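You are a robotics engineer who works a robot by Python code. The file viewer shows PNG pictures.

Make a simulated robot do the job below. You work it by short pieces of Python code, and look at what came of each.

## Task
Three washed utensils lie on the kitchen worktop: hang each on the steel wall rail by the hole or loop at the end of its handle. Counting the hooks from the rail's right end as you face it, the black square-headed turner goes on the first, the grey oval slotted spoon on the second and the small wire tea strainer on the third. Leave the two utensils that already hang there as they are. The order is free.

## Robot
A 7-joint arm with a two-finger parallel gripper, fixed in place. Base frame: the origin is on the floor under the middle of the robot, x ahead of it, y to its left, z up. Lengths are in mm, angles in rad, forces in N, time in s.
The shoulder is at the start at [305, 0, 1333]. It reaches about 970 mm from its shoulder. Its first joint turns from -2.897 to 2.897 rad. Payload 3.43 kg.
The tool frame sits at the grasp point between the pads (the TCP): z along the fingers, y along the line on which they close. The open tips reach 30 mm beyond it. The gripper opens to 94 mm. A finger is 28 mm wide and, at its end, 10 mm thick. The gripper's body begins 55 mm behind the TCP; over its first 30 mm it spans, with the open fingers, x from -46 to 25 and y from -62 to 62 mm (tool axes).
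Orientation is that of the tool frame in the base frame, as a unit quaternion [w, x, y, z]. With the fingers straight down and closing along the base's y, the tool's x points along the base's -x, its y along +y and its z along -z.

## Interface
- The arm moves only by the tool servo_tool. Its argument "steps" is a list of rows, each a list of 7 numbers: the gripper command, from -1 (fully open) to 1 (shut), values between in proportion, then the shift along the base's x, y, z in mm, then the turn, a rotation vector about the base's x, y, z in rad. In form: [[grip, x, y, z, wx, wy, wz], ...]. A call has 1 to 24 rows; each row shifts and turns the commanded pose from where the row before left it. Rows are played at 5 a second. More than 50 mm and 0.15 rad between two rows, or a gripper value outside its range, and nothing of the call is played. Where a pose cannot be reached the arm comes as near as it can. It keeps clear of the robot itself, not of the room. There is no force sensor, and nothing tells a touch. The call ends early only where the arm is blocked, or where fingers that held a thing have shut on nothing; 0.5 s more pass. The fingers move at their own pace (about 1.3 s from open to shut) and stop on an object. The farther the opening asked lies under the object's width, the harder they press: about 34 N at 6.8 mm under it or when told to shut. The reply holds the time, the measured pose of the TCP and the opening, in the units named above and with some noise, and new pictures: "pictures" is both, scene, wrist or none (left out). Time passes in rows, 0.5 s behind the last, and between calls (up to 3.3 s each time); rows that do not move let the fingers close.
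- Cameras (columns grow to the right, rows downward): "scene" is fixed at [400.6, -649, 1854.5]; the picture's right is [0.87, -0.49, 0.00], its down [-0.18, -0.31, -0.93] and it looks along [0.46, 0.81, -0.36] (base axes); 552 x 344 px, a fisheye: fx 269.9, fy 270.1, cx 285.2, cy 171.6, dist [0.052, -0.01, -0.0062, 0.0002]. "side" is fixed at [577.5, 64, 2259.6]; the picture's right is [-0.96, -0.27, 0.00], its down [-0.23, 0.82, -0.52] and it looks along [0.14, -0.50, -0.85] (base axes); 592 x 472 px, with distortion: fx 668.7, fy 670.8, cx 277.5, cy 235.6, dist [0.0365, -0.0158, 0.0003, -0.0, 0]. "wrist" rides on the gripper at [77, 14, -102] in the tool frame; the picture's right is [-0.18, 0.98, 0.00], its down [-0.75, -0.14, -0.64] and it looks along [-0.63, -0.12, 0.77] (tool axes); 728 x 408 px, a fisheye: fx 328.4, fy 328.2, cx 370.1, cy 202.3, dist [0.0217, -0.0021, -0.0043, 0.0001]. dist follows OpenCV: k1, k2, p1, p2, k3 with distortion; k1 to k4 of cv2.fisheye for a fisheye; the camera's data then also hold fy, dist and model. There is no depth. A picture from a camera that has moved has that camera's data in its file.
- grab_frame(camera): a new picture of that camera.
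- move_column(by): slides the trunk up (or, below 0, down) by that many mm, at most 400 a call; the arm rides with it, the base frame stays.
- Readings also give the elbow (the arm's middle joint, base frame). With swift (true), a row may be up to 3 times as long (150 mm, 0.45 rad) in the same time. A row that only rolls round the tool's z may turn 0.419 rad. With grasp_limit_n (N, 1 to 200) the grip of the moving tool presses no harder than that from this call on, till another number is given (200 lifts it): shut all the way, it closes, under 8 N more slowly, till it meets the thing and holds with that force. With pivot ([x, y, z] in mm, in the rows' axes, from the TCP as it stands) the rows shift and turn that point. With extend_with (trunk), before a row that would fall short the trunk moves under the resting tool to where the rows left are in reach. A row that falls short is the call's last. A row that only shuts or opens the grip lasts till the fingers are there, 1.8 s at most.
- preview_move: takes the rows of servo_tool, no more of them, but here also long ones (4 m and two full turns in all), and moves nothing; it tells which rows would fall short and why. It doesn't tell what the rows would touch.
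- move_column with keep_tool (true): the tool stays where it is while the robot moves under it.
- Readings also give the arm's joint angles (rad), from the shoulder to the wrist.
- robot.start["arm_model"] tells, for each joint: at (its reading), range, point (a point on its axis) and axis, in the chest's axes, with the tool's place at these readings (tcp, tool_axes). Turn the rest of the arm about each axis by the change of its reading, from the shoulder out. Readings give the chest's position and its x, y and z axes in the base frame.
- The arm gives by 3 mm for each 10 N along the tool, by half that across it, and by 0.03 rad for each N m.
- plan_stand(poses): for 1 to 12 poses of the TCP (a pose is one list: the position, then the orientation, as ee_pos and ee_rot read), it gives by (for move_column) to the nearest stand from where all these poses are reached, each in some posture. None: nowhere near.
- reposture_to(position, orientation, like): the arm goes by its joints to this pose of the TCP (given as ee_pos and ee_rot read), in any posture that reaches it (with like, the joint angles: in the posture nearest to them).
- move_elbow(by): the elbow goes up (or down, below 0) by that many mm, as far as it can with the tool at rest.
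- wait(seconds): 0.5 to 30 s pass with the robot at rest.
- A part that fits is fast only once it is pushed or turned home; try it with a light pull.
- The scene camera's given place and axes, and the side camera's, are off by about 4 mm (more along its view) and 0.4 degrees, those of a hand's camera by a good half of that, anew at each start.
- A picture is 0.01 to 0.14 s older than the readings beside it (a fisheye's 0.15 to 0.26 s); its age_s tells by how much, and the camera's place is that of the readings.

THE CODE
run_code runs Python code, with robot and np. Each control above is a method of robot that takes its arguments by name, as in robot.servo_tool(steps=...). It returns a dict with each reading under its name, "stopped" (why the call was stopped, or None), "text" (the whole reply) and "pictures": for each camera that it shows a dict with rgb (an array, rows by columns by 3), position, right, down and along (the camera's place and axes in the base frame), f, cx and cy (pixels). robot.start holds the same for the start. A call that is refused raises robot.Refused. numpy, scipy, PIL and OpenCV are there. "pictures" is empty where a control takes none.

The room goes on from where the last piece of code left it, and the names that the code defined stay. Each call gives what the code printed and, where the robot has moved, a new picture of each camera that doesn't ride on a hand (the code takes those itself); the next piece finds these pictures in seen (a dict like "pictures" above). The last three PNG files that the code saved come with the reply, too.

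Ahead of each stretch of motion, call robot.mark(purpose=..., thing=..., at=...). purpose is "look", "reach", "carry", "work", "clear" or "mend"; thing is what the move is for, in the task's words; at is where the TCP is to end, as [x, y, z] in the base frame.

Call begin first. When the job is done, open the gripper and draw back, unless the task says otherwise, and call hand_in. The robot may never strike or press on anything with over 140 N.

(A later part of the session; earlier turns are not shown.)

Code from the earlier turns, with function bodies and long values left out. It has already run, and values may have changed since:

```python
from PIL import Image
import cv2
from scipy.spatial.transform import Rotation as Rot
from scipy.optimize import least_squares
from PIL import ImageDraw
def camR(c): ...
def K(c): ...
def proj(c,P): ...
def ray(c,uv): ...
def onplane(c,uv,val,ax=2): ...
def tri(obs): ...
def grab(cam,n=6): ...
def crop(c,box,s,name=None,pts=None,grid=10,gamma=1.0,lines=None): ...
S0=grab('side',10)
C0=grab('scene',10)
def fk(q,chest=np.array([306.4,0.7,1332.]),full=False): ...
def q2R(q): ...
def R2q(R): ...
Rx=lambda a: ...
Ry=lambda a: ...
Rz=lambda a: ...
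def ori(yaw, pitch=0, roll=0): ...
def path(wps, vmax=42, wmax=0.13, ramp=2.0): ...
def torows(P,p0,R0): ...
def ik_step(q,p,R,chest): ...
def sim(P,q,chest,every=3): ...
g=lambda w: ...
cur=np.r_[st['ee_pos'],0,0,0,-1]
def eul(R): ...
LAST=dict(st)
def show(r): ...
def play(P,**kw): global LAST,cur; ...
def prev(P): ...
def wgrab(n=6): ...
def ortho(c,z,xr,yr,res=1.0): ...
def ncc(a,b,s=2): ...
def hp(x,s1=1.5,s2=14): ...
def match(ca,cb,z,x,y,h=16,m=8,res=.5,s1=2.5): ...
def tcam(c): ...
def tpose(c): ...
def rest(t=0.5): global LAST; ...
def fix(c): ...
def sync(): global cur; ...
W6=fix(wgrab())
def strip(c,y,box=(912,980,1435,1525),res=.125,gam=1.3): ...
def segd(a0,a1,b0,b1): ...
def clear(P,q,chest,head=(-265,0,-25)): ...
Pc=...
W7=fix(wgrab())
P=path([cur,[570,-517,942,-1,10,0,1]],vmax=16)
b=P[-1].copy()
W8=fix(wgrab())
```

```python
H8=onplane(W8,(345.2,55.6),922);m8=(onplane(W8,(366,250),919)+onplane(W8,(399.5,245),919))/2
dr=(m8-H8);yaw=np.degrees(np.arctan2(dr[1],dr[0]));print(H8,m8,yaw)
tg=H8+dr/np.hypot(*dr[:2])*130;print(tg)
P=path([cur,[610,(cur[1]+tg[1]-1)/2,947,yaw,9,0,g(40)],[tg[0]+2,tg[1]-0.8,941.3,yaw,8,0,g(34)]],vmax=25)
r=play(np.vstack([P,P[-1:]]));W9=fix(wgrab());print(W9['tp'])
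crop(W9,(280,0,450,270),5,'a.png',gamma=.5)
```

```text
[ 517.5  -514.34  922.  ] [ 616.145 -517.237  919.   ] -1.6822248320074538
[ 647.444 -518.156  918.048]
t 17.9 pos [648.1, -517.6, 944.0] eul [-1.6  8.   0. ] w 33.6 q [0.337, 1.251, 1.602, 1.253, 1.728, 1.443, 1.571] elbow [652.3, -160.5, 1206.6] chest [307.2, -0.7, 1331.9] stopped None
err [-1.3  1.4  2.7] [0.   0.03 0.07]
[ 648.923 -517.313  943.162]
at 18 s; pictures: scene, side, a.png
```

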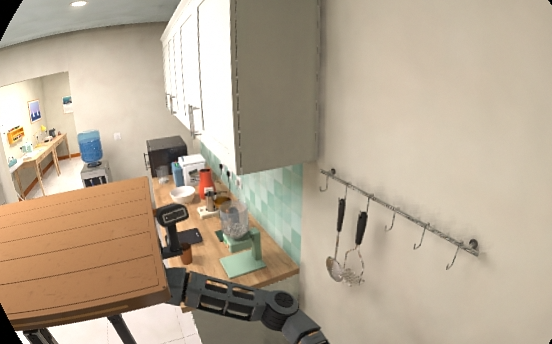

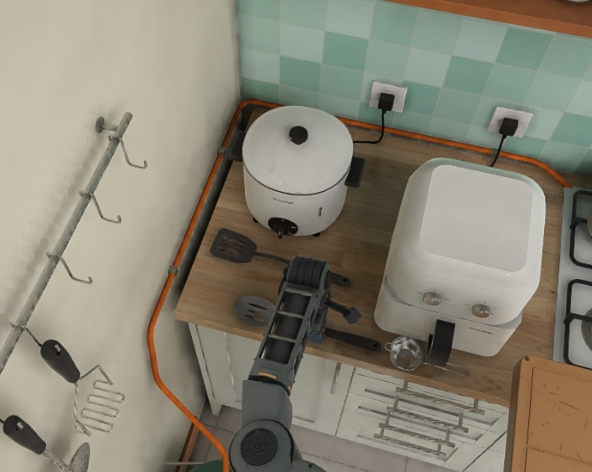

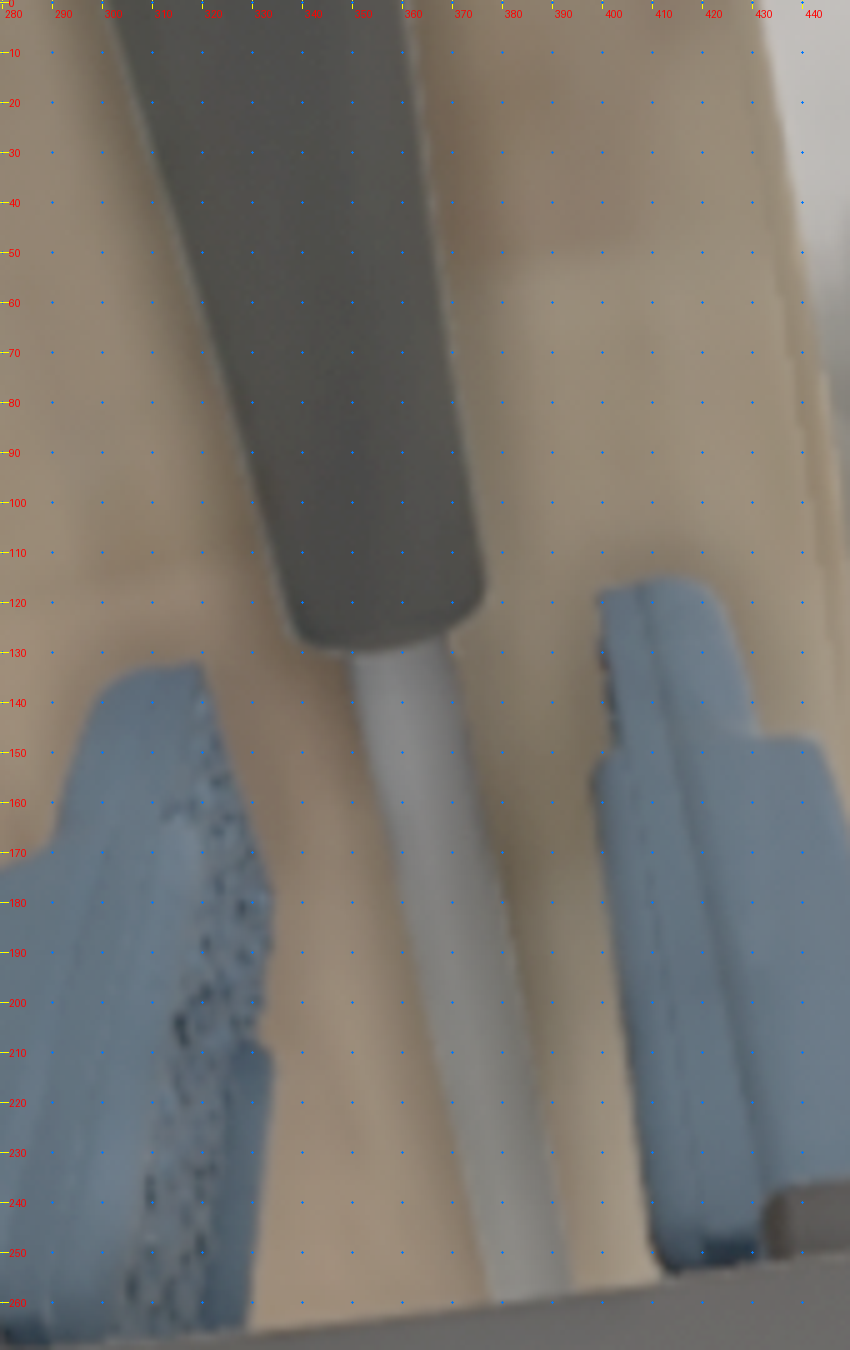

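```python
b=cur.copy();b[6]=1;b[2]-=0.7;b[0]-=1.0
r=play(np.array([b,b,b,b]));W10=fix(wgrab());S4=grab('side');print(W10['tp'])
robot.mark(purpose='carry',thing='grey oval slotted spoon',at=[915,-369,1325])
P=path([cur,[cur[0]+3,cur[1]+5,985,cur[3],8,0,1]],vmax=20)
r=play(P);W11=fix(wgrab());S5=grab('side')
Image.fromarray(np.hstack([np.array(crop(c,(280,0,450,270),5,gamma=.5)) for c in (W10,W11)])).save('a.png')
Image.fromarray(np.vstack([np.array(crop(c,(220,270,420,370),7,gamma=.6)) for c in (S4,S5)])).save('b.png')
```

```text
t 18.8 pos [645.0, -518.2, 942.8] eul [-1.6  8.   0.1] w 8.2 q [0.34, 1.25, 1.602, 1.253, 1.728, 1.443, 1.569] elbow [651.4, -163.2, 1205.6] chest [307.2, -0.7, 1331.9] stopped None
err [-3.4  0.8  2.2] [0.12 0.03 0.07]
[ 646.655 -517.151  942.812]
t 20.3 pos [649.4, -512.1, 986.4] eul [-1.6  8.1  0.1] w 8.1 q [0.307, 1.292, 1.559, 1.328, 1.705, 1.51, 1.534] elbow [662.2, -153.7, 1223.7] chest [307.2, -0.7, 1332.1] stopped None
err [-2.   1.9  1.4] [0.12 0.14 0.07]
at 20 s; pictures: scene, side, a.png, b.png
```

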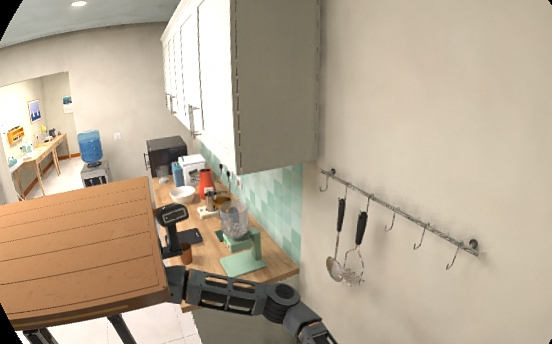

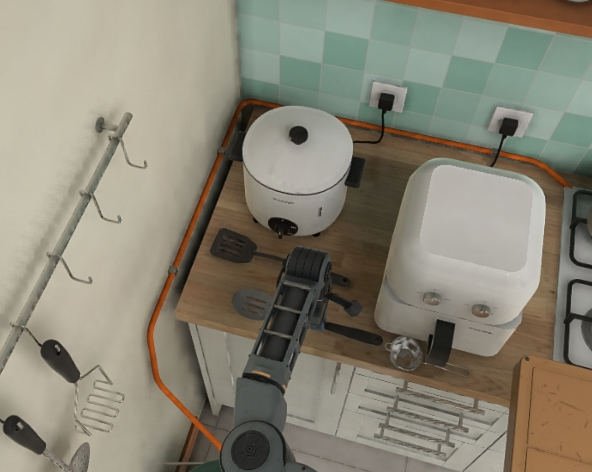

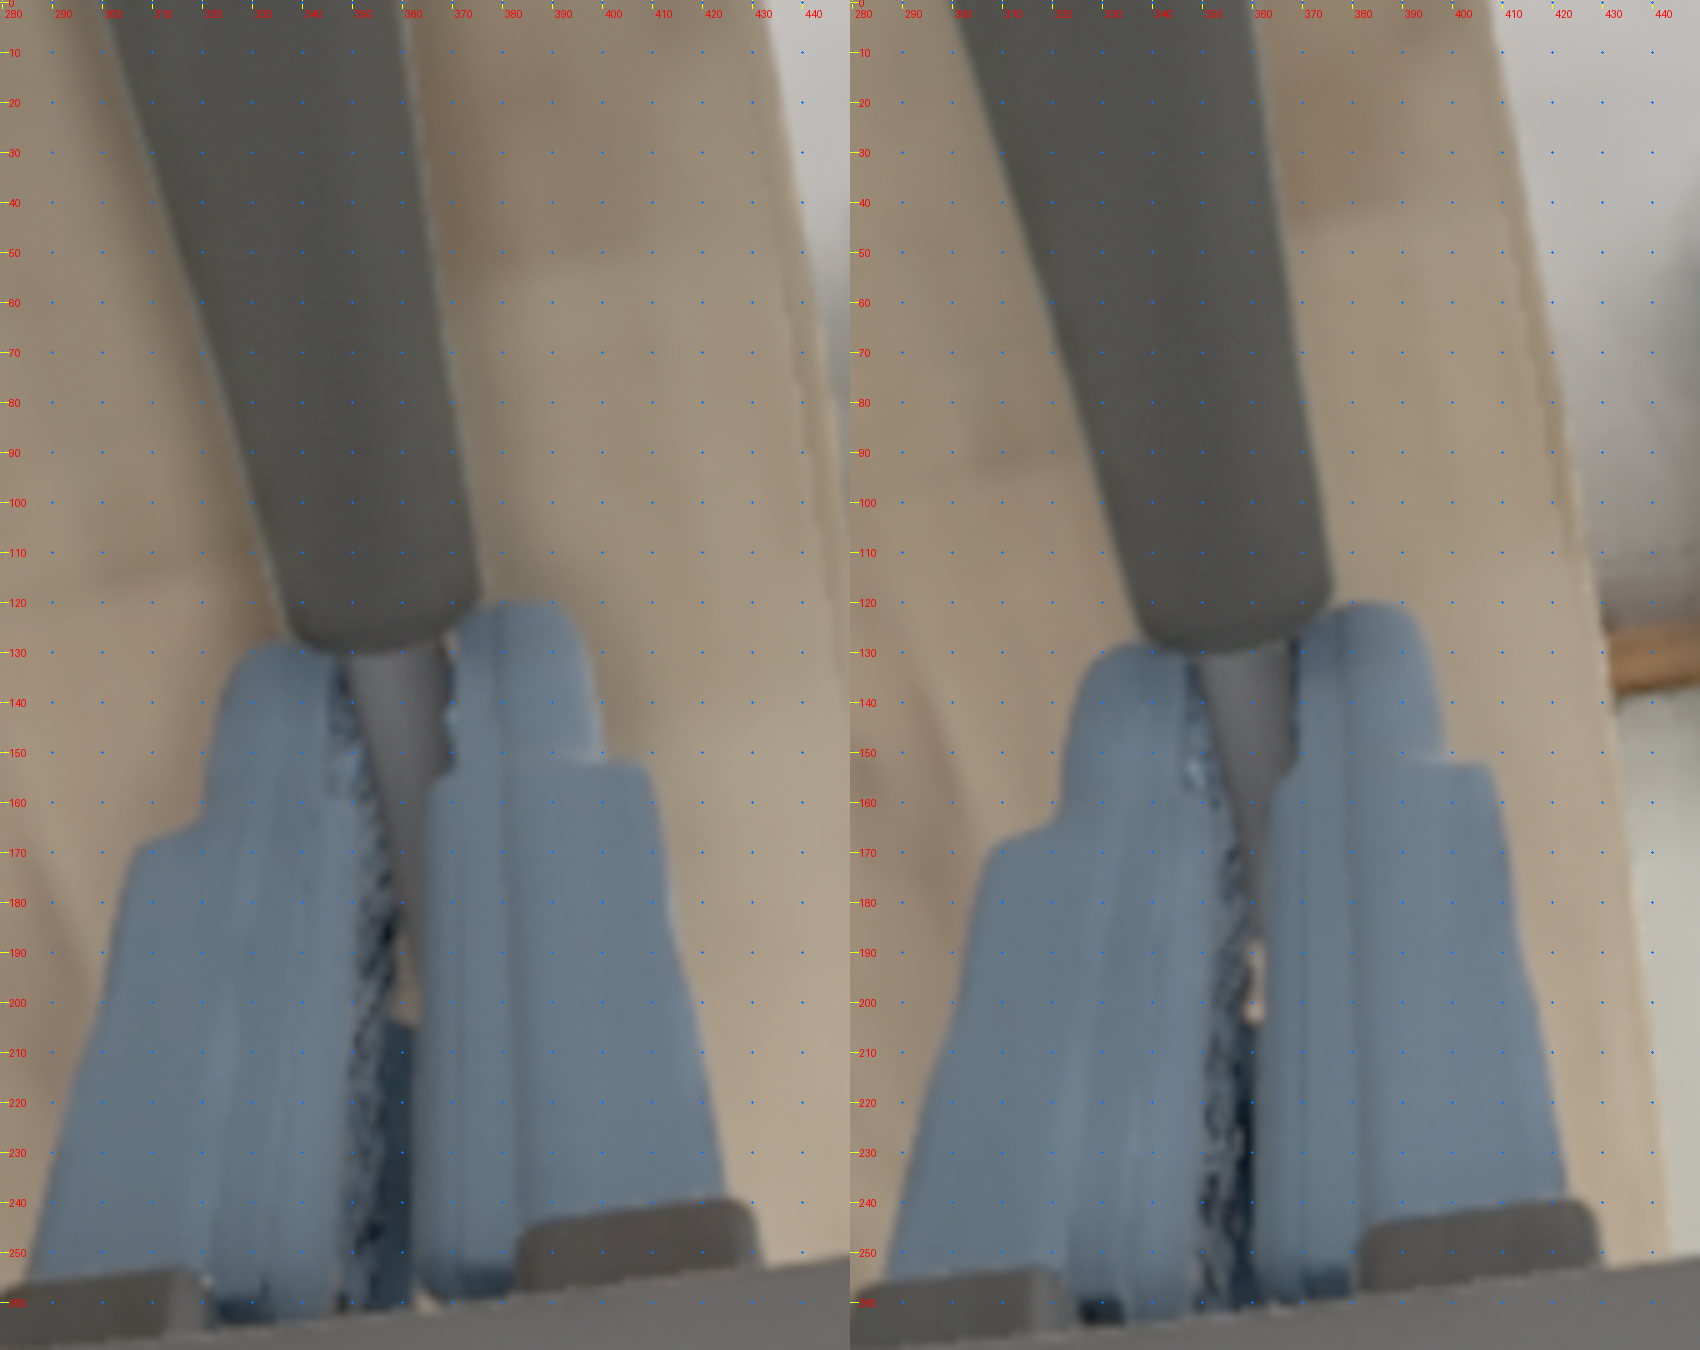

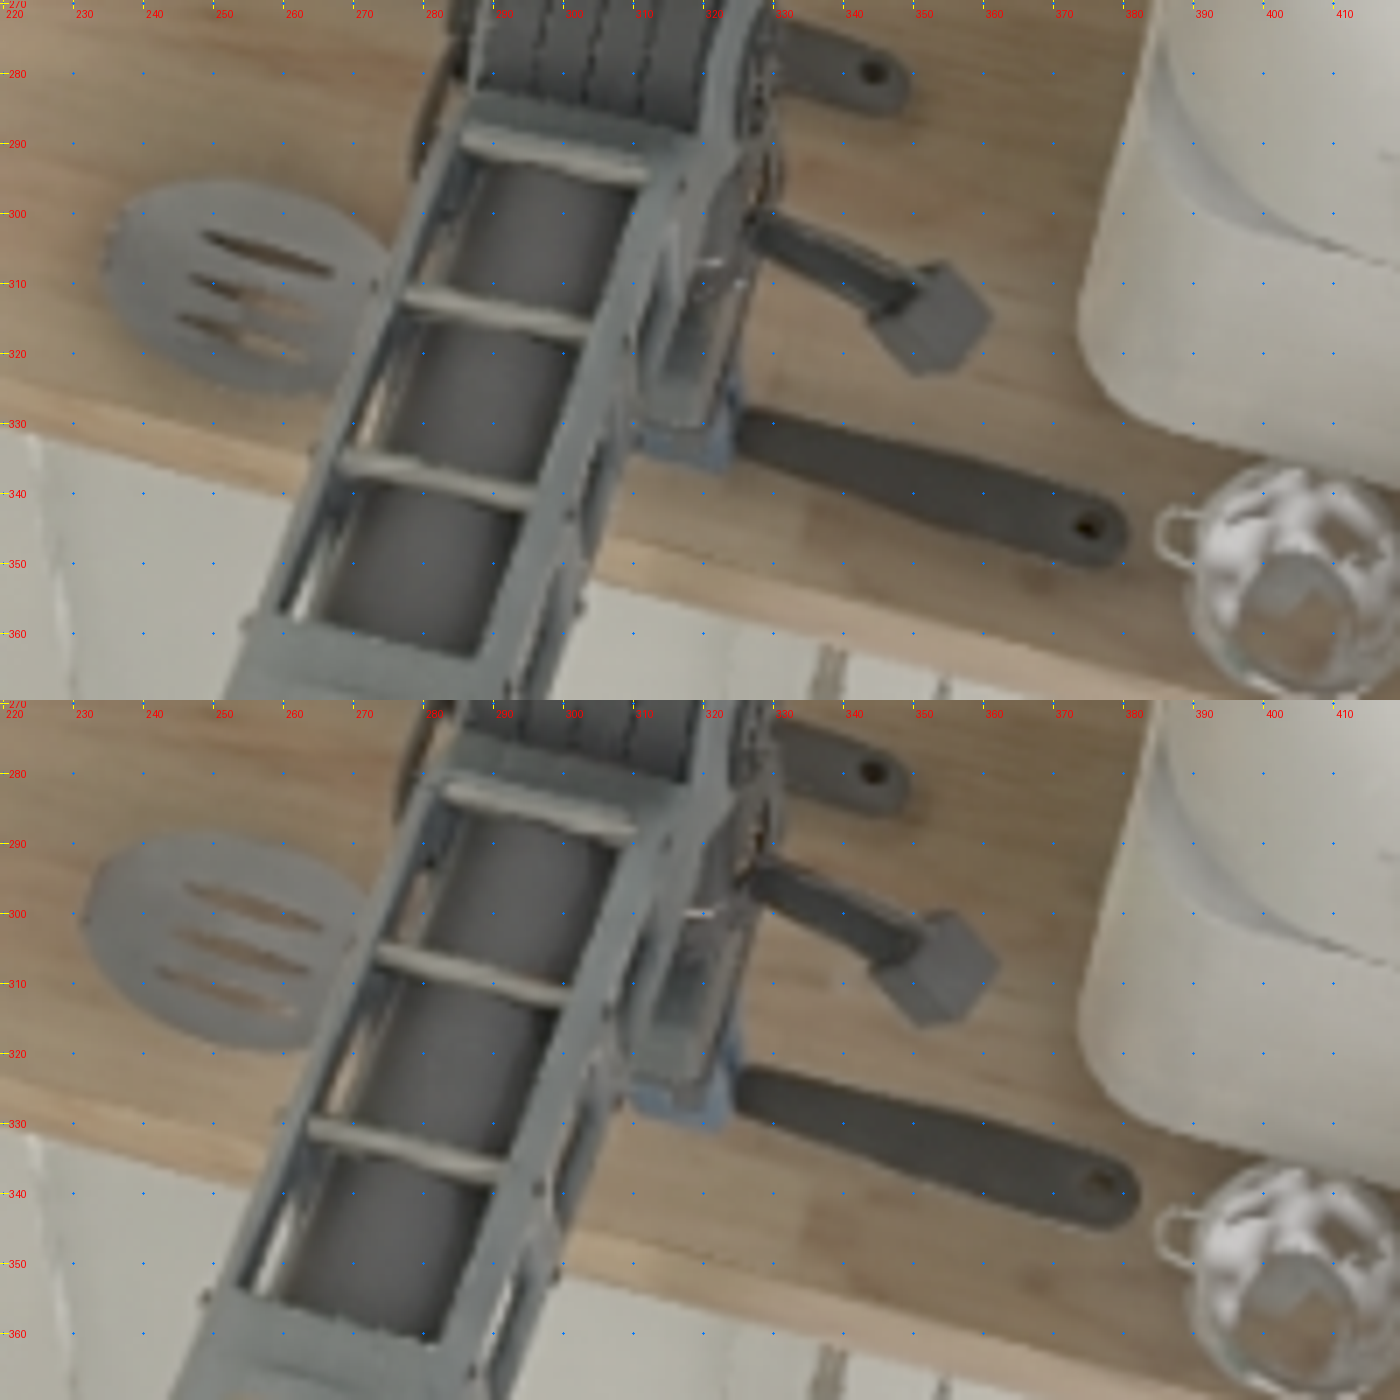

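```python
def uframe(top,zax,xax,tp,tR,half=6.0):
    z=zax/np.linalg.norm(zax);x=xax-z*(xax@z);x/=np.linalg.norm(x);RU=np.c_[x,np.cross(z,x),z]
    return tR.T@(top+z*half-tp),tR.T@RU
Ut,UR=uframe(H8,ray(W8,(348,54.5)),-dr,W10['tp'],W10['tR']);print(Ut,np.degrees(Rot.from_matrix(UR).as_rotvec()))
OFF=np.array([-2,1,1.5])
def u2t(p,yaw,pitch,roll=0,grip=1):
    R=ori(yaw,pitch,roll)@UR.T;e=eul(R);e[0]=(e[0]-yaw+180)%360-180+yaw
    if abs(e[0]-yaw)>90: e=np.array([(e[0]+180-yaw+180)%360-180+yaw,180-e[1],(e[2]+360)%360-180])
    return np.r_[np.array(p)-R@Ut-OFF,e,grip]
def holeat(d): return d[:3]+OFF+ori(*d[3:6])@Ut
Pc=path([cur,[665,-465,1085,22,10,0,1],[700,-420,1220,100,18,0,1],u2t([860,-345,1425],160,15),u2t([918,-369,1506],180,15)],wmax=.145)
print(len(Pc));clear(Pc,LAST['joint angles'],LAST['chest position'],(-190,0,0));sim(Pc,LAST['joint angles'],LAST['chest position'])
print(np.array([holeat(d) for d in Pc[-10:]]).round(0));prev(Pc)
```

```text
[123.965  -1.117  44.137] [  6.102 -11.175   0.29 ]
25
[205, 205, 205, 205, 205, 205, 205, 205, 205, 205, 205, 205, 205, 205, 205, 204, 204, 203, 202, 200, 198, 196, 195, 195, 194]
0 [ 653. -509.  994.    0.    8.    0.] [0.3  1.3  1.55 1.33 1.7  1.51 1.52] [ 665. -151. 1225.] 0.0
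3 [ 665. -465. 1085.   22.   10.    0.] [0.14 1.37 1.46 1.54 1.62 1.6  1.09] [ 692.  -94. 1257.] 0.0
6 [ 676. -448. 1135.   46.   12.    0.] [0.06 1.4  1.38 1.64 1.6  1.6  0.66] [ 700.  -63. 1272.] 0.0
9 [ 686. -438. 1169.   70.   15.    0.] [0.   1.42 1.33 1.72 1.63 1.57 0.22] [ 705.  -40. 1282.] 0.0
12 [ 697. -425. 1209.   95.   17.    0.] [-0.05  1.46  1.29  1.8   1.69  1.57 -0.23] [ 708.  -20. 1301.] 0.0
15 [ 709. -385. 1270.  119.   21.    1.] [-0.13  1.53  1.2   1.9   1.7   1.63 -0.67] [ 710.   16. 1332.] 0.0
18 [ 724. -320. 1350.  144.   25.    5.] [-0.25  1.63  1.07  1.98  1.66  1.73 -1.05] [ 702.   65. 1376.] 0.0
21 [ 755. -314. 1439.  169.   26.    6.] [-0.2   1.82  1.03  1.78  1.65  1.86 -1.35] [ 690.   42. 1452.] 0.0
24 [ 789. -368. 1489.  181.   26.    6.] [-0.01  1.95  1.12  1.44  1.7   1.9  -1.4 ] [ 673.  -33. 1498.] 0.0
[[ 772. -498. 1274.]
 [ 791. -466. 1302.]
 [ 809. -432. 1333.]
 [ 827. -398. 1364.]
 [ 844. -367. 1395.]
 [ 860. -345. 1425.]
 [ 880. -341. 1456.]
 [ 900. -353. 1482.]
 [ 914. -365. 1500.]
 [ 918. -369. 1506.]]
25 every row is in reach
at 20 s; pictures: scene, side
```

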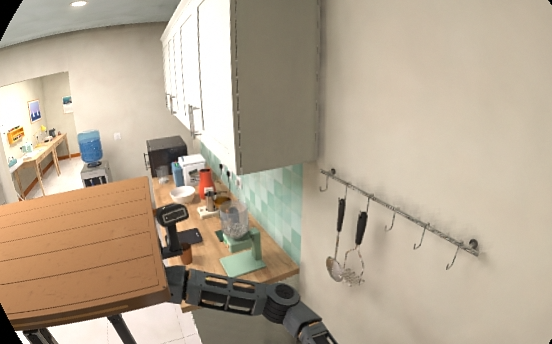

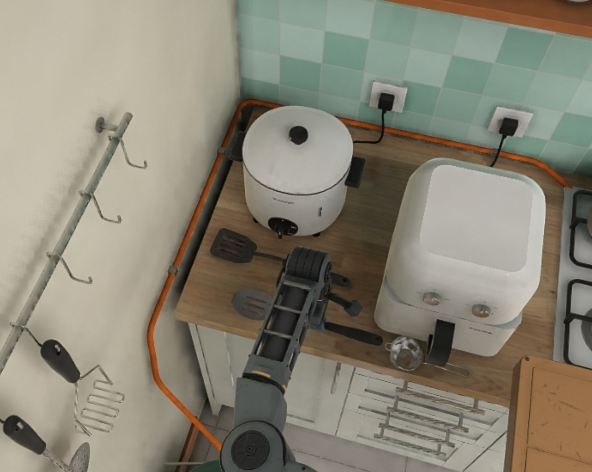

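```python
Pc=path([cur,[665,-470,1085,24,10,0,1],[695,-420,1240,100,18,2,1],[742,-378,1425,165,25,5,1],u2t([916,-369,1506],180,15)],vmax=46,wmax=.147)
print(len(Pc));print(np.array([holeat(d) for d in Pc[-6:]]).round(0))
if prev(Pc):
    r=play(Pc);rest(0.5)
    S6=grab('side',10);C6=grab('scene',10);W12=fix(wgrab())
    h=W12['tp']+W12['tR']@Ut;RU=W12['tR']@UR;print(h,eul(RU))
    pts=[h-6*RU[:,2],h+6*RU[:,2]]
    crop(S6,(90,180,170,250),14,'a.png',pts=proj(S6,pts),gamma=.6)
    crop(C6,(375,210,445,265),16,'b.png',pts=proj(C6,pts),gamma=.6)
    crop(W12,(0,0,728,408),2,'c.png',grid=50,gamma=.7)
```

```text
24
[[ 830. -461. 1377.]
 [ 848. -439. 1406.]
 [ 864. -416. 1436.]
 [ 887. -392. 1469.]
 [ 909. -375. 1497.]
 [ 916. -369. 1506.]]
24 every row is in reach
t 25.6 pos [783.8, -368.1, 1493.1] eul [-178.8   26.     6.6] w 8.1 q [-0.035, 2.019, 1.176, 1.443, 1.613, 1.84, -1.421] elbow [665.0, -24.6, 1518.2] chest [307.2, -0.8, 1331.6] stopped None
err [-3.5  0.3  3.7] [-0.14  0.15  0.13]
t 26.1 pos [784.0, -367.9, 1493.3] eul [-178.9   26.     6.6] w 8.1 q [-0.037, 2.019, 1.176, 1.443, 1.611, 1.84, -1.419] elbow [663.2, -24.0, 1520.2] chest [307.3, -0.8, 1331.6] stopped None
[ 914.525 -369.257 1506.858] [179.949  14.763   0.107]
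at 26 s; pictures: scene, side, a.png, b.png, c.png
```

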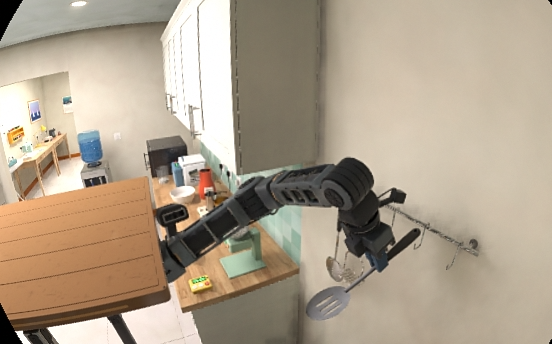

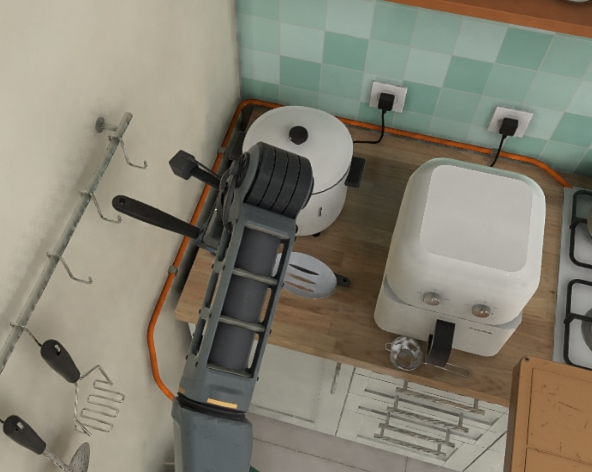

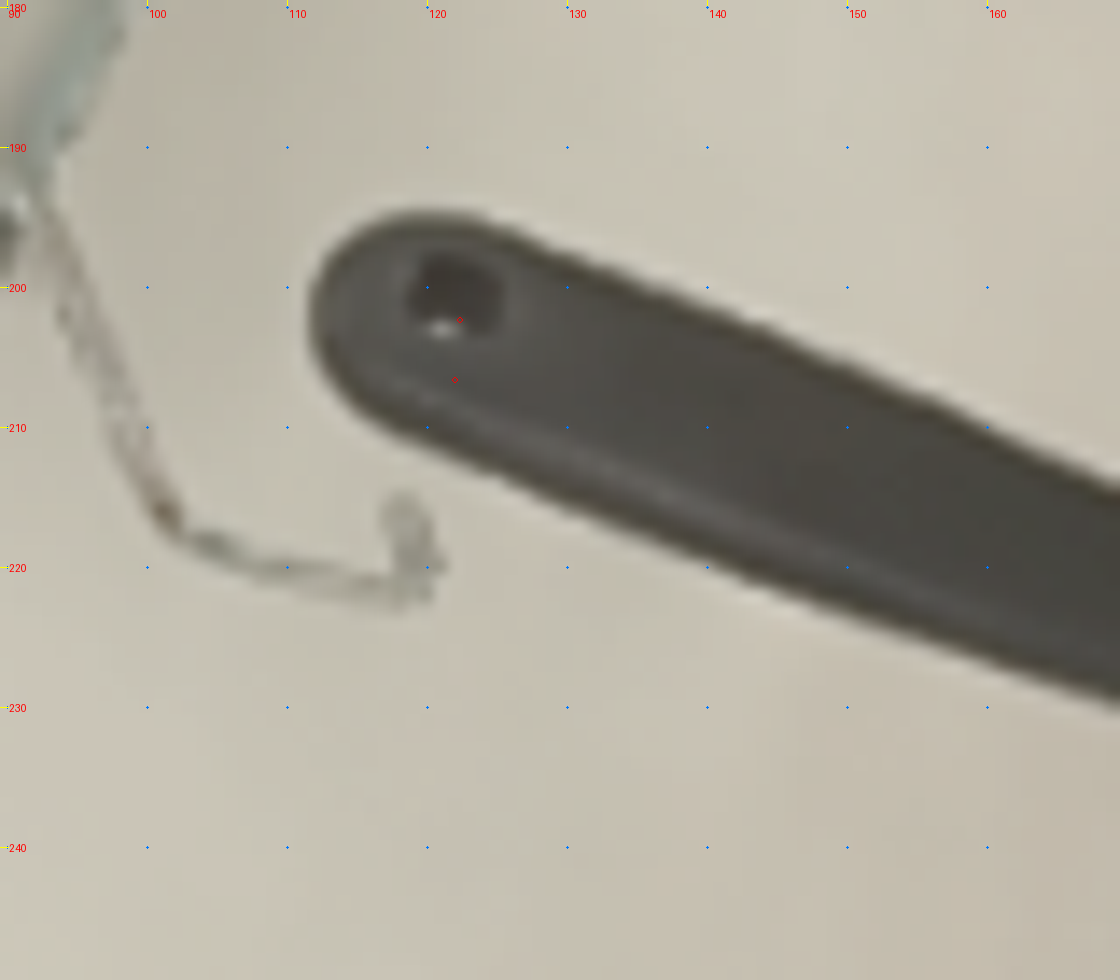

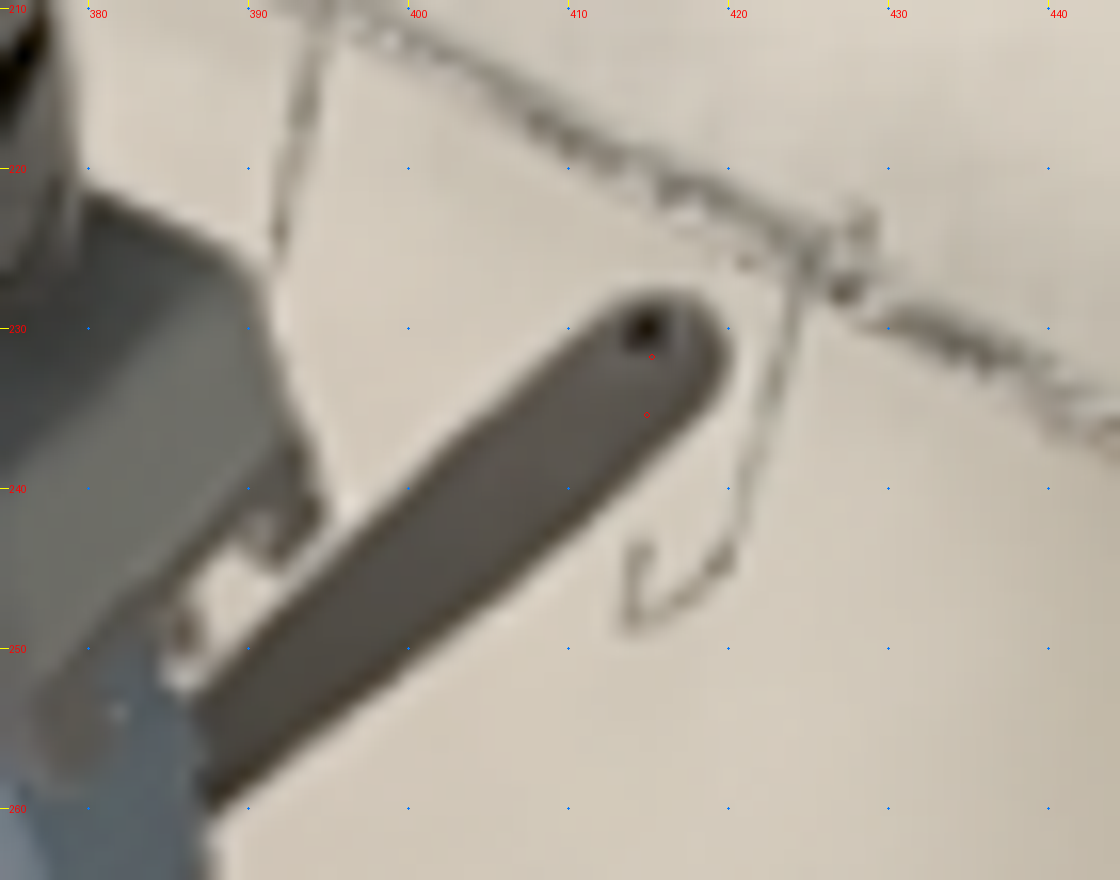

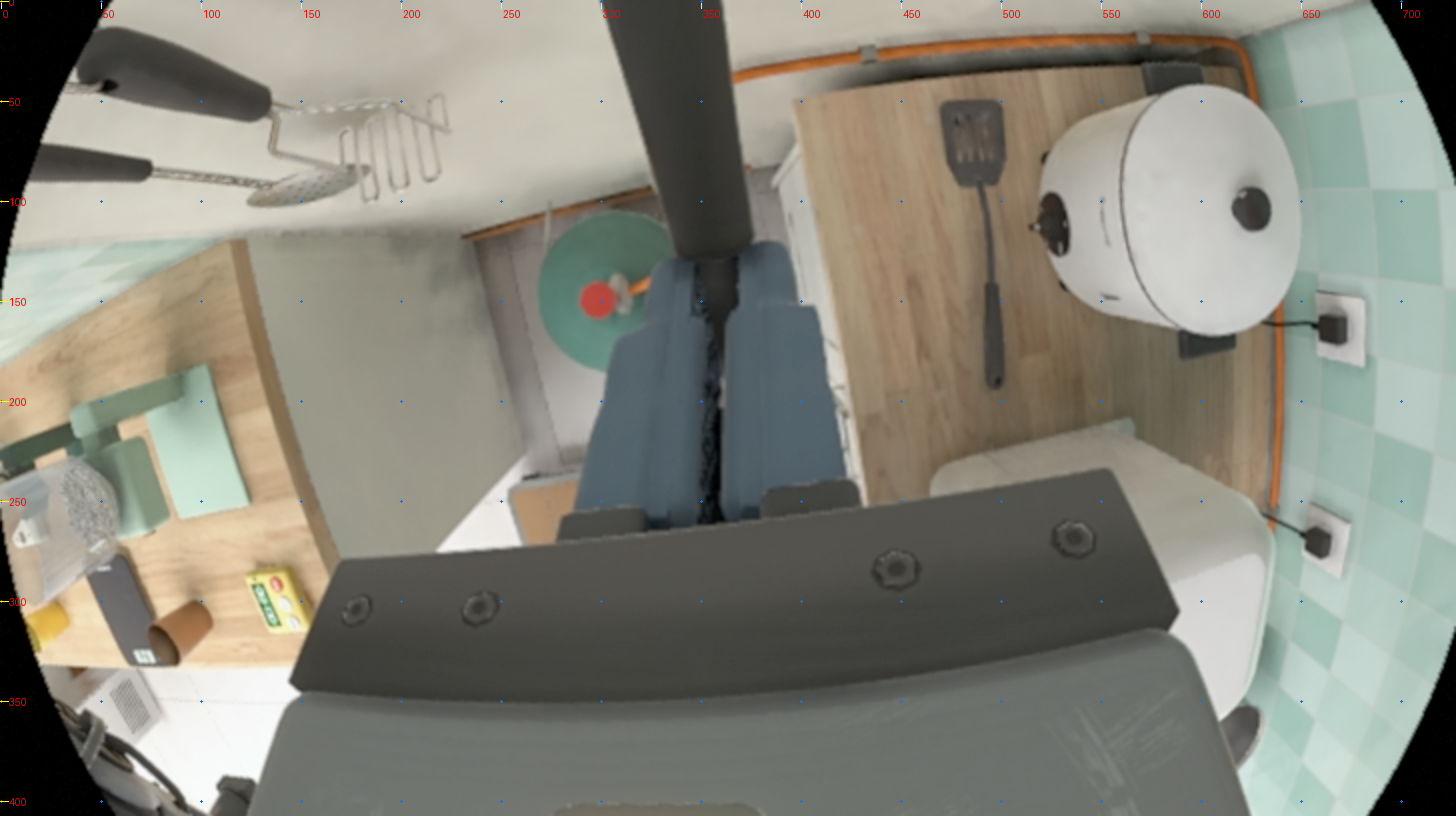

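```python
top=h-6*RU[:,2];T3=tri([(S6,(122,200.6)),(C6,(414.8,230.0))]);print(top,T3,T3[0]-top)
from scipy.ndimage import median_filter,gaussian_filter,map_coordinates,grey_closing
def dark(c):
    gI=c['rgb'].astype(float).mean(2);bg=median_filter(gI,15);return 1-gI/bg
DS=dark(S0);DC=dark(C0)
def hookpts(p,y):
    xs,zb,xf,c1,c2,xt,zt=p
    a=np.linspace(0,np.pi/2,4)
    pts=[[xs,zb+42]]+[[xs-c1+c1*np.cos(t),zb+c1-c1*np.sin(t)] for t in a]+[[xf+c2-c2*np.sin(t),zb+c2-c2*np.cos(t)] for t in a]+[[xt,zt]]
    pts=np.array(pts);return np.c_[pts[:,0],np.full(len(pts),y),pts[:,1]]
def pdist(G,L):
    d=np.full(len(G),1e9)
    for a,b in zip(L[:-1],L[1:]):
        t=np.clip((G-a)@(b-a)/max((b-a)@(b-a),1e-9),0,1);d=np.minimum(d,np.linalg.norm(G-a-t[:,None]*(b-a),axis=1))
    return d
p0=[956.3,1454.5,928.5,7,6,927,1472];ys=[-469.3,-369.3,-269.2]
regs=[]
for c,D in ((S0,DS),(C0,DC)):
    for y in ys:
        L=proj(c,hookpts(p0,y));lo=L.min(0).astype(int)-5;hi=L.max(0).astype(int)+6
        G=np.array([(u,v) for u in range(lo[0],hi[0]) for v in range(lo[1],hi[1])],float);G=G[(pdist(G,L)<4)&(np.linalg.norm(G-L[0],axis=1)>4)]
        regs.append((c,G,D[G[:,1].astype(int),G[:,0].astype(int)]))
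def res(x):
    out=[]
    for k,(c,G,d) in enumerate(regs):
        j=k%3;Pn=hookpts(x[:7],x[7+j])+np.array([x[10],0,x[11]])*(j-1)
        r1=Pn[-1]-S0['position'];r2=Pn[-1]-C0['position'];n=np.cross(r1,r2);n/=np.linalg.norm(n)
        Pn=Pn+n*x[12+j]*(1 if k<3 else -1)
        m=np.exp(-pdist(G,proj(c,Pn))**2/2/x[15+k//3]**2);out.append(m*(m@d)/(m@m)-d)
    return np.concatenate(out)
sol=least_squares(res,p0+ys+[0,0,0,0,0,1,.7]);print(sol.x,np.std(sol.fun))
HK=sol.x.copy()
print(hookpts(HK[:7],HK[8]))
Image.fromarray(np.hstack([np.array(crop(c,(280,0,450,170),5,gamma=.5)) for c in (W11,W12)])).save('a.png')
```

```text
[ 912.996 -369.244 1512.66 ] (array([ 911.61 , -368.133, 1518.01 ]), [0.6, 0.6]) [-1.386  1.111  5.351]
code31:5: RuntimeWarning: divide by zero encountered in divide
  gI=c['rgb'].astype(float).mean(2);bg=median_filter(gI,15);return 1-gI/bg
code31:5: RuntimeWarning: invalid value encountered in divide
  gI=c['rgb'].astype(float).mean(2);bg=median_filter(gI,15);return 1-gI/bg
[ 956.005 1454.69   927.342    7.974    8.459  927.189 1472.017 -469.299 -369.042 -268.86    -0.232    0.976    0.877    0.476    0.524    0.935    0.561] 0.049420800934765474
[[ 956.005 -369.042 1496.69 ]
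 [ 956.005 -369.042 1462.663]
 [ 954.937 -369.042 1458.676]
 [ 952.018 -369.042 1455.758]
 [ 948.031 -369.042 1454.69 ]
 [ 935.801 -369.042 1454.69 ]
 [ 931.572 -369.042 1455.823]
 [ 928.475 -369.042 1458.919]
 [ 927.342 -369.042 1463.149]
 [ 927.189 -369.042 1472.017]]
at 26 s; pictures: a.png
```

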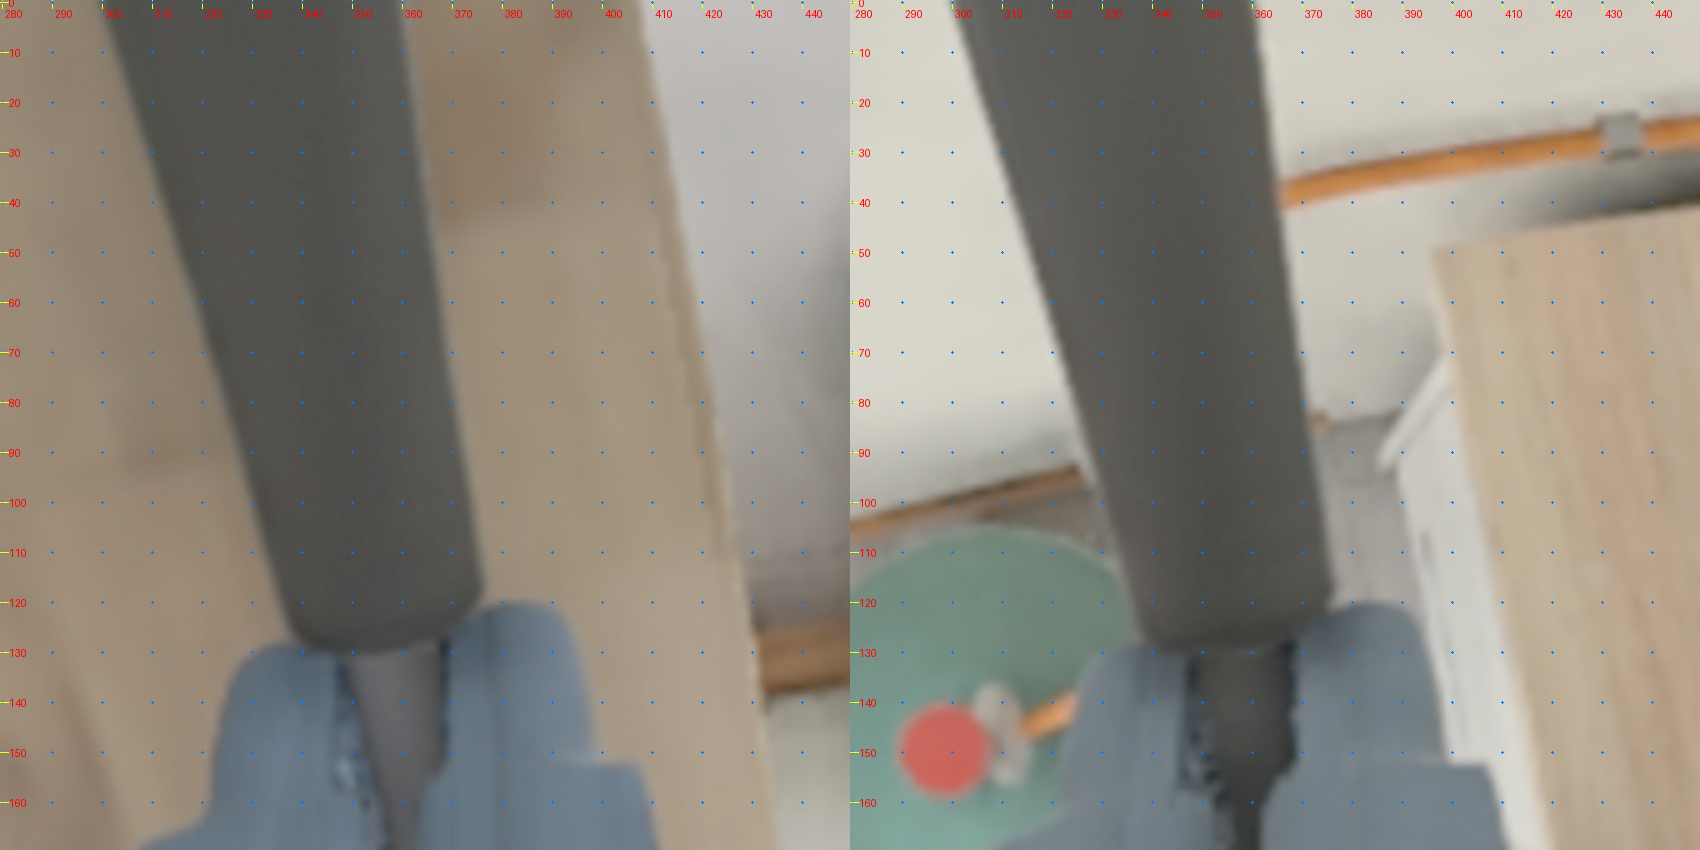

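```python
def hpath(wps,vmax=5,wmax=0.10,yaw=180,grip=1):
    Q=path([np.r_[w[:3],yaw,w[3],0,grip] for w in wps],vmax=vmax,wmax=wmax)
    return np.array([u2t(q[:3],q[3],q[4],q[5],q[6]) for q in Q])
def look(sb,cb,n=10):
    global Sx,Cx,Wx,RU,hk
    Sx=grab('side',n);Cx=grab('scene',n);Wx=fix(wgrab(3))
    RU=Wx['tR']@UR;hk=Wx['tp']+Wx['tR']@Ut;h=holeat(cur);print('kin',hk,'expected',h,eul(RU))
    pts=[h-6*RU[:,2],h+6*RU[:,2]];t=np.linspace(0,2*np.pi,25)
    rim=pts[0]+np.outer(np.cos(t),RU[:,0])*5.6+np.outer(np.sin(t),RU[:,1])*4.5
    crop(Sx,sb,16,'a.png',pts=proj(Sx,pts),gamma=.6,lines=[proj(Sx,rim)])
    crop(Cx,cb,18,'b.png',pts=proj(Cx,pts),gamma=.6)
    print('pred',proj(Sx,pts[0]),proj(Cx,pts[0]))
OFF=(T3[0]+6*RU[:,2])-(cur[:3]+ori(*cur[3:6])@Ut);print(OFF,holeat(cur))
P=hpath([np.r_[holeat(cur),15],[923,-369,1496,13],[926,-369,1484,12]],vmax=10)
if prev(P):
    r=play(np.vstack([P,P[-1:]]));look((90,185,160,245),(390,215,445,265))
```

```text
[-4.861  1.854  7.708] [ 913.139 -368.146 1512.208]
6 every row is in reach
t 27.5 pos [797.6, -368.1, 1470.9] eul [-179.1   23.2    6.7] w 8.1 q [-0.03, 1.969, 1.18, 1.421, 1.618, 1.836, -1.401] elbow [669.5, -24.3, 1501.8] chest [307.1, -0.8, 1332.0] stopped None
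err [-1.9  1.1  2.9] [-0.3  -0.05 -0.17]
kin [ 928.486 -371.103 1478.784] expected [ 926. -369. 1484.] [179.983  11.787   0.239]
pred [[117.58  209.931]] [[415.863 238.059]]
at 28 s; pictures: scene, side, a.png, b.png
```

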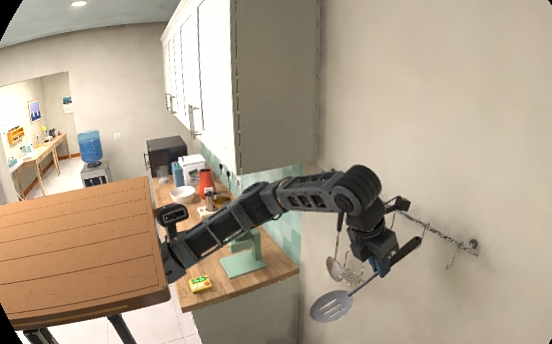

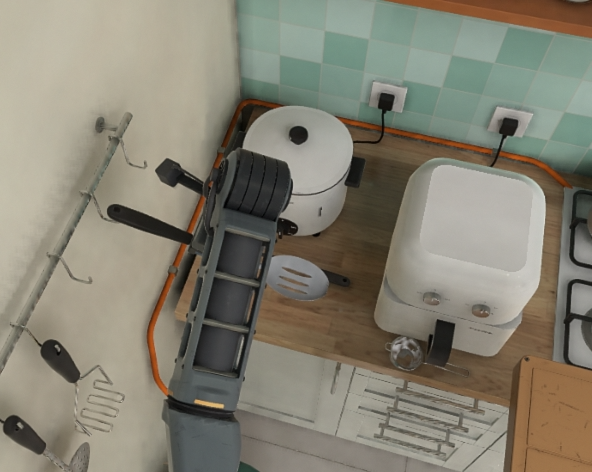

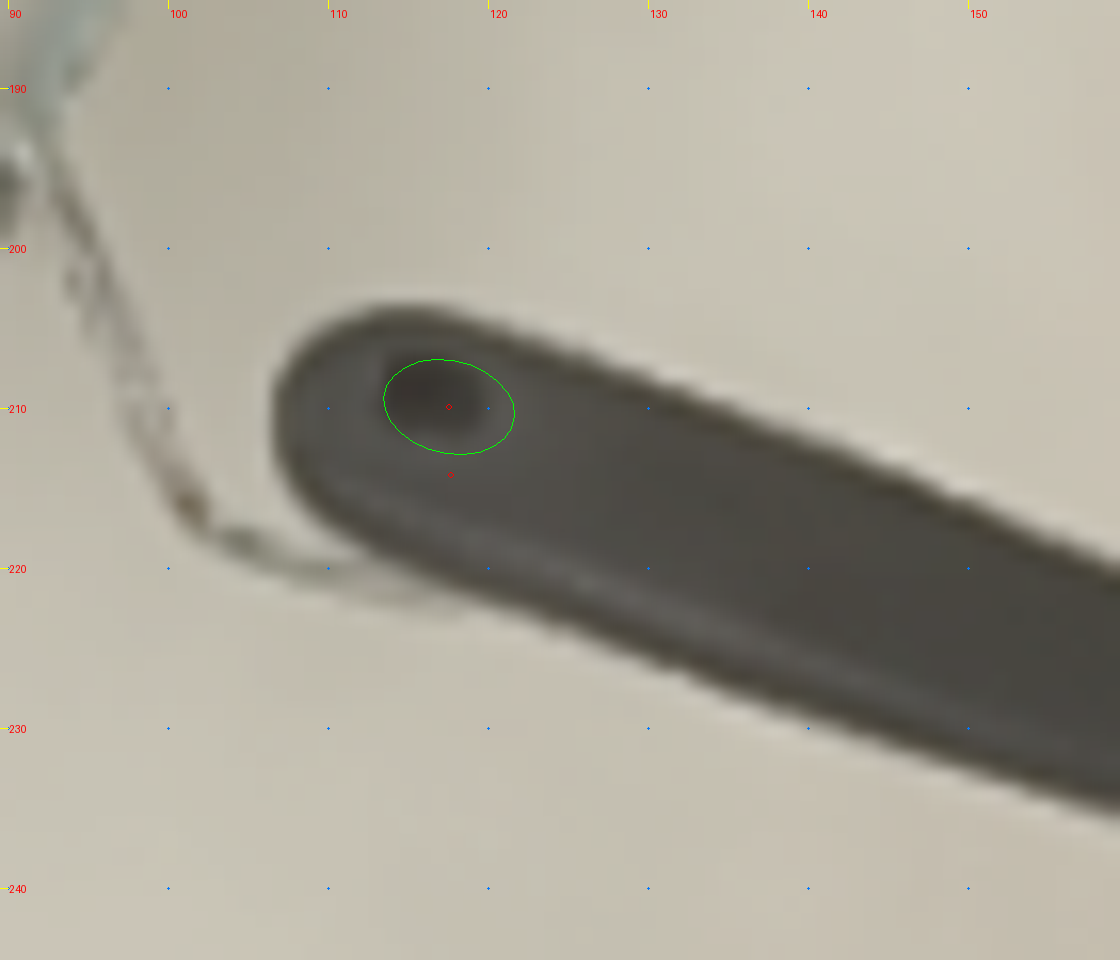

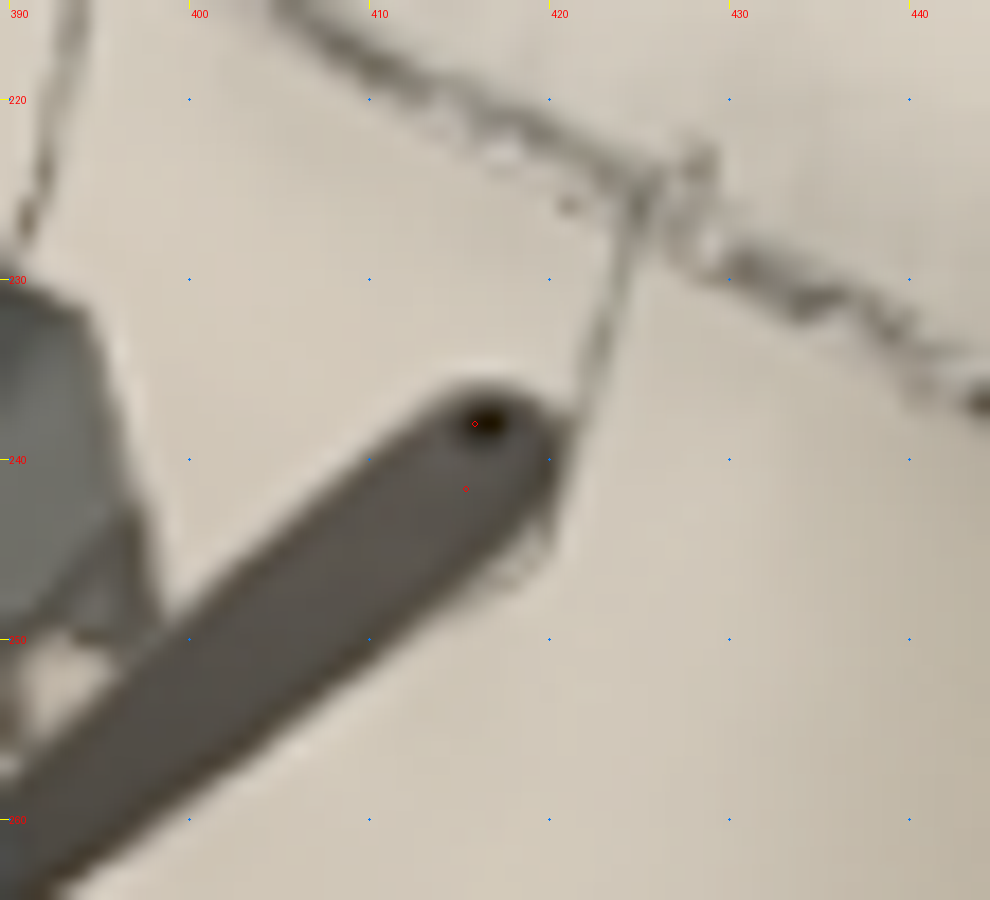

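```python
from scipy.spatial import ConvexHull
# handle outline from the wrist picture
c=W8;RU8=W10['tR']@UR;o8=H8+RU8[:,2]*6
def toU(c,uv,o,R):
    r=ray(c,uv);t=((o-c['position'])@R[:,2])/(r@R[:,2]);return R.T@(c['position']+t*r-o)
print([toU(c,uv,o8,RU8)[:2].round(1) for uv in [(341,23),(328,28),(319,39),(316.5,52),(322,95),(329,135),(360,27),(371,39),(375,55),(381.5,90),(388,130)]])
def hmodel(t=13,ex=2.6,end=12.6,w=11.8,L=40):
    pts=[]
    for ph in np.linspace(-np.pi/2,np.pi/2,13):
        s=abs(np.cos(ph))**(2/ex);z=np.sign(ph)*abs(np.sin(ph))**(2/ex)*t/2
        for a in np.linspace(-np.pi/2,np.pi/2,15): pts.append([end-w+w*s*np.cos(a),w*s*np.sin(a),z])
        for sg in(1,-1): pts.append([-L-25,sg*(w+.6)*s,z])
    return np.array(pts)
def hulld(Pp,E):
    eq=ConvexHull(Pp).equations;return (E@eq[:,:2].T+eq[:,2]).max(1)
def edges(c,o,R,L=40,rng=4):
    Pp=proj(c,o+hmodel()@R.T);H=Pp[ConvexHull(Pp).vertices];H=np.vstack([H,H[:1]]);s=np.r_[0,np.cumsum(np.linalg.norm(np.diff(H,axis=0),axis=1))]
    f=lambda t:np.c_[np.interp(t%s[-1],s,H[:,0]),np.interp(t%s[-1],s,H[:,1])]
    t=np.arange(0,s[-1],.7);Q=f(t);Tn=f(t+.7)-f(t-.7);Tn/=np.linalg.norm(Tn,axis=1)[:,None];N=np.c_[Tn[:,1],-Tn[:,0]]
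    a,b=proj(c,[o,o-L*R[:,0]]);k=((Q-a)@(b-a))/((b-a)@(b-a))<1;gI=c['rgb'].astype(float).mean(2);E=[]
    for q,n in zip(Q[k],N[k]):
        u=np.arange(-rng,rng+.01,.1);pp=q+u[:,None]*n;v=map_coordinates(gI,[pp[:,1],pp[:,0]],order=1);lo=np.median(v[:15]);hi=np.median(v[-15:])
        if hi-lo<70: continue
        i=np.argmax(v>(lo+hi)/2)
        if i>0:E.append(pp[i-1]+(pp[i]-pp[i-1])*((lo+hi)/2-v[i-1])/(v[i]-v[i-1]))
    return np.array(E)
def fith(cams,o,R,t=None,L=40):
    for it in range(2):
        Es=[edges(c,o,R,L) for c in cams]
        def rs(x):
            R2=R@Rot.from_rotvec([0,x[4],x[5]]).as_matrix();M=x[:3]+hmodel(x[3] if t is None else t)@R2.T
            return np.concatenate([hulld(proj(c,M),E)-x[6] for c,E in zip(cams,Es)]+[x[4:6]*10,[x[6]*.5,(x[3]-13)*.05]])
        so=least_squares(rs,np.r_[o,13,0,0,0],loss='soft_l1',f_scale=.2,x_scale=[1,1,1,1,.02,.02,.3]);o=so.x[:3]
    print('fit',so.x[:3].round(1),'t',so.x[3].round(1),'rot',np.degrees(so.x[4:6]).round(1),'bias',so.x[6].round(2),'rms',np.std(so.fun).round(2),[len(E) for E in Es]);return o
o6=fith([S6,C6],np.array([913.1,-368.1,1512.2]),W12['tR']@UR);print(o6-(W12['tp']+W12['tR']@Ut))
o7=fith([Sx,Cx],holeat(cur),RU);print(o7-hk)
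print(tri([(Sx,(116.7,209.2)),(Cx,(416.3,238))]))
```

```text
[array([14.1,  0.8]), array([13.1, -4.8]), array([ 9.2, -9.4]), array([  4. , -11.5]), array([-14.7, -13.1]), array([-32.8, -13.9]), array([10.9,  8.2]), array([ 5. , 11.8]), array([-2.1, 12.3]), array([-17.5,  12.4]), array([-35.7,  12.3])]
fit [ 915.  -368.9 1510.5] t 13.9 rot [2.  0.4] bias 0.02 rms 0.16 [127, 61]
[0.426 0.354 3.673]
fit [ 929.7 -370.  1481.5] t 15.1 rot [1.  0.4] bias 0.07 rms 0.22 [119, 58]
[1.203 1.135 2.672]
(array([ 926.17 , -369.562, 1489.933]), [0.2, 0.2])
at 28 s; pictures: none, as the robot has not moved
```

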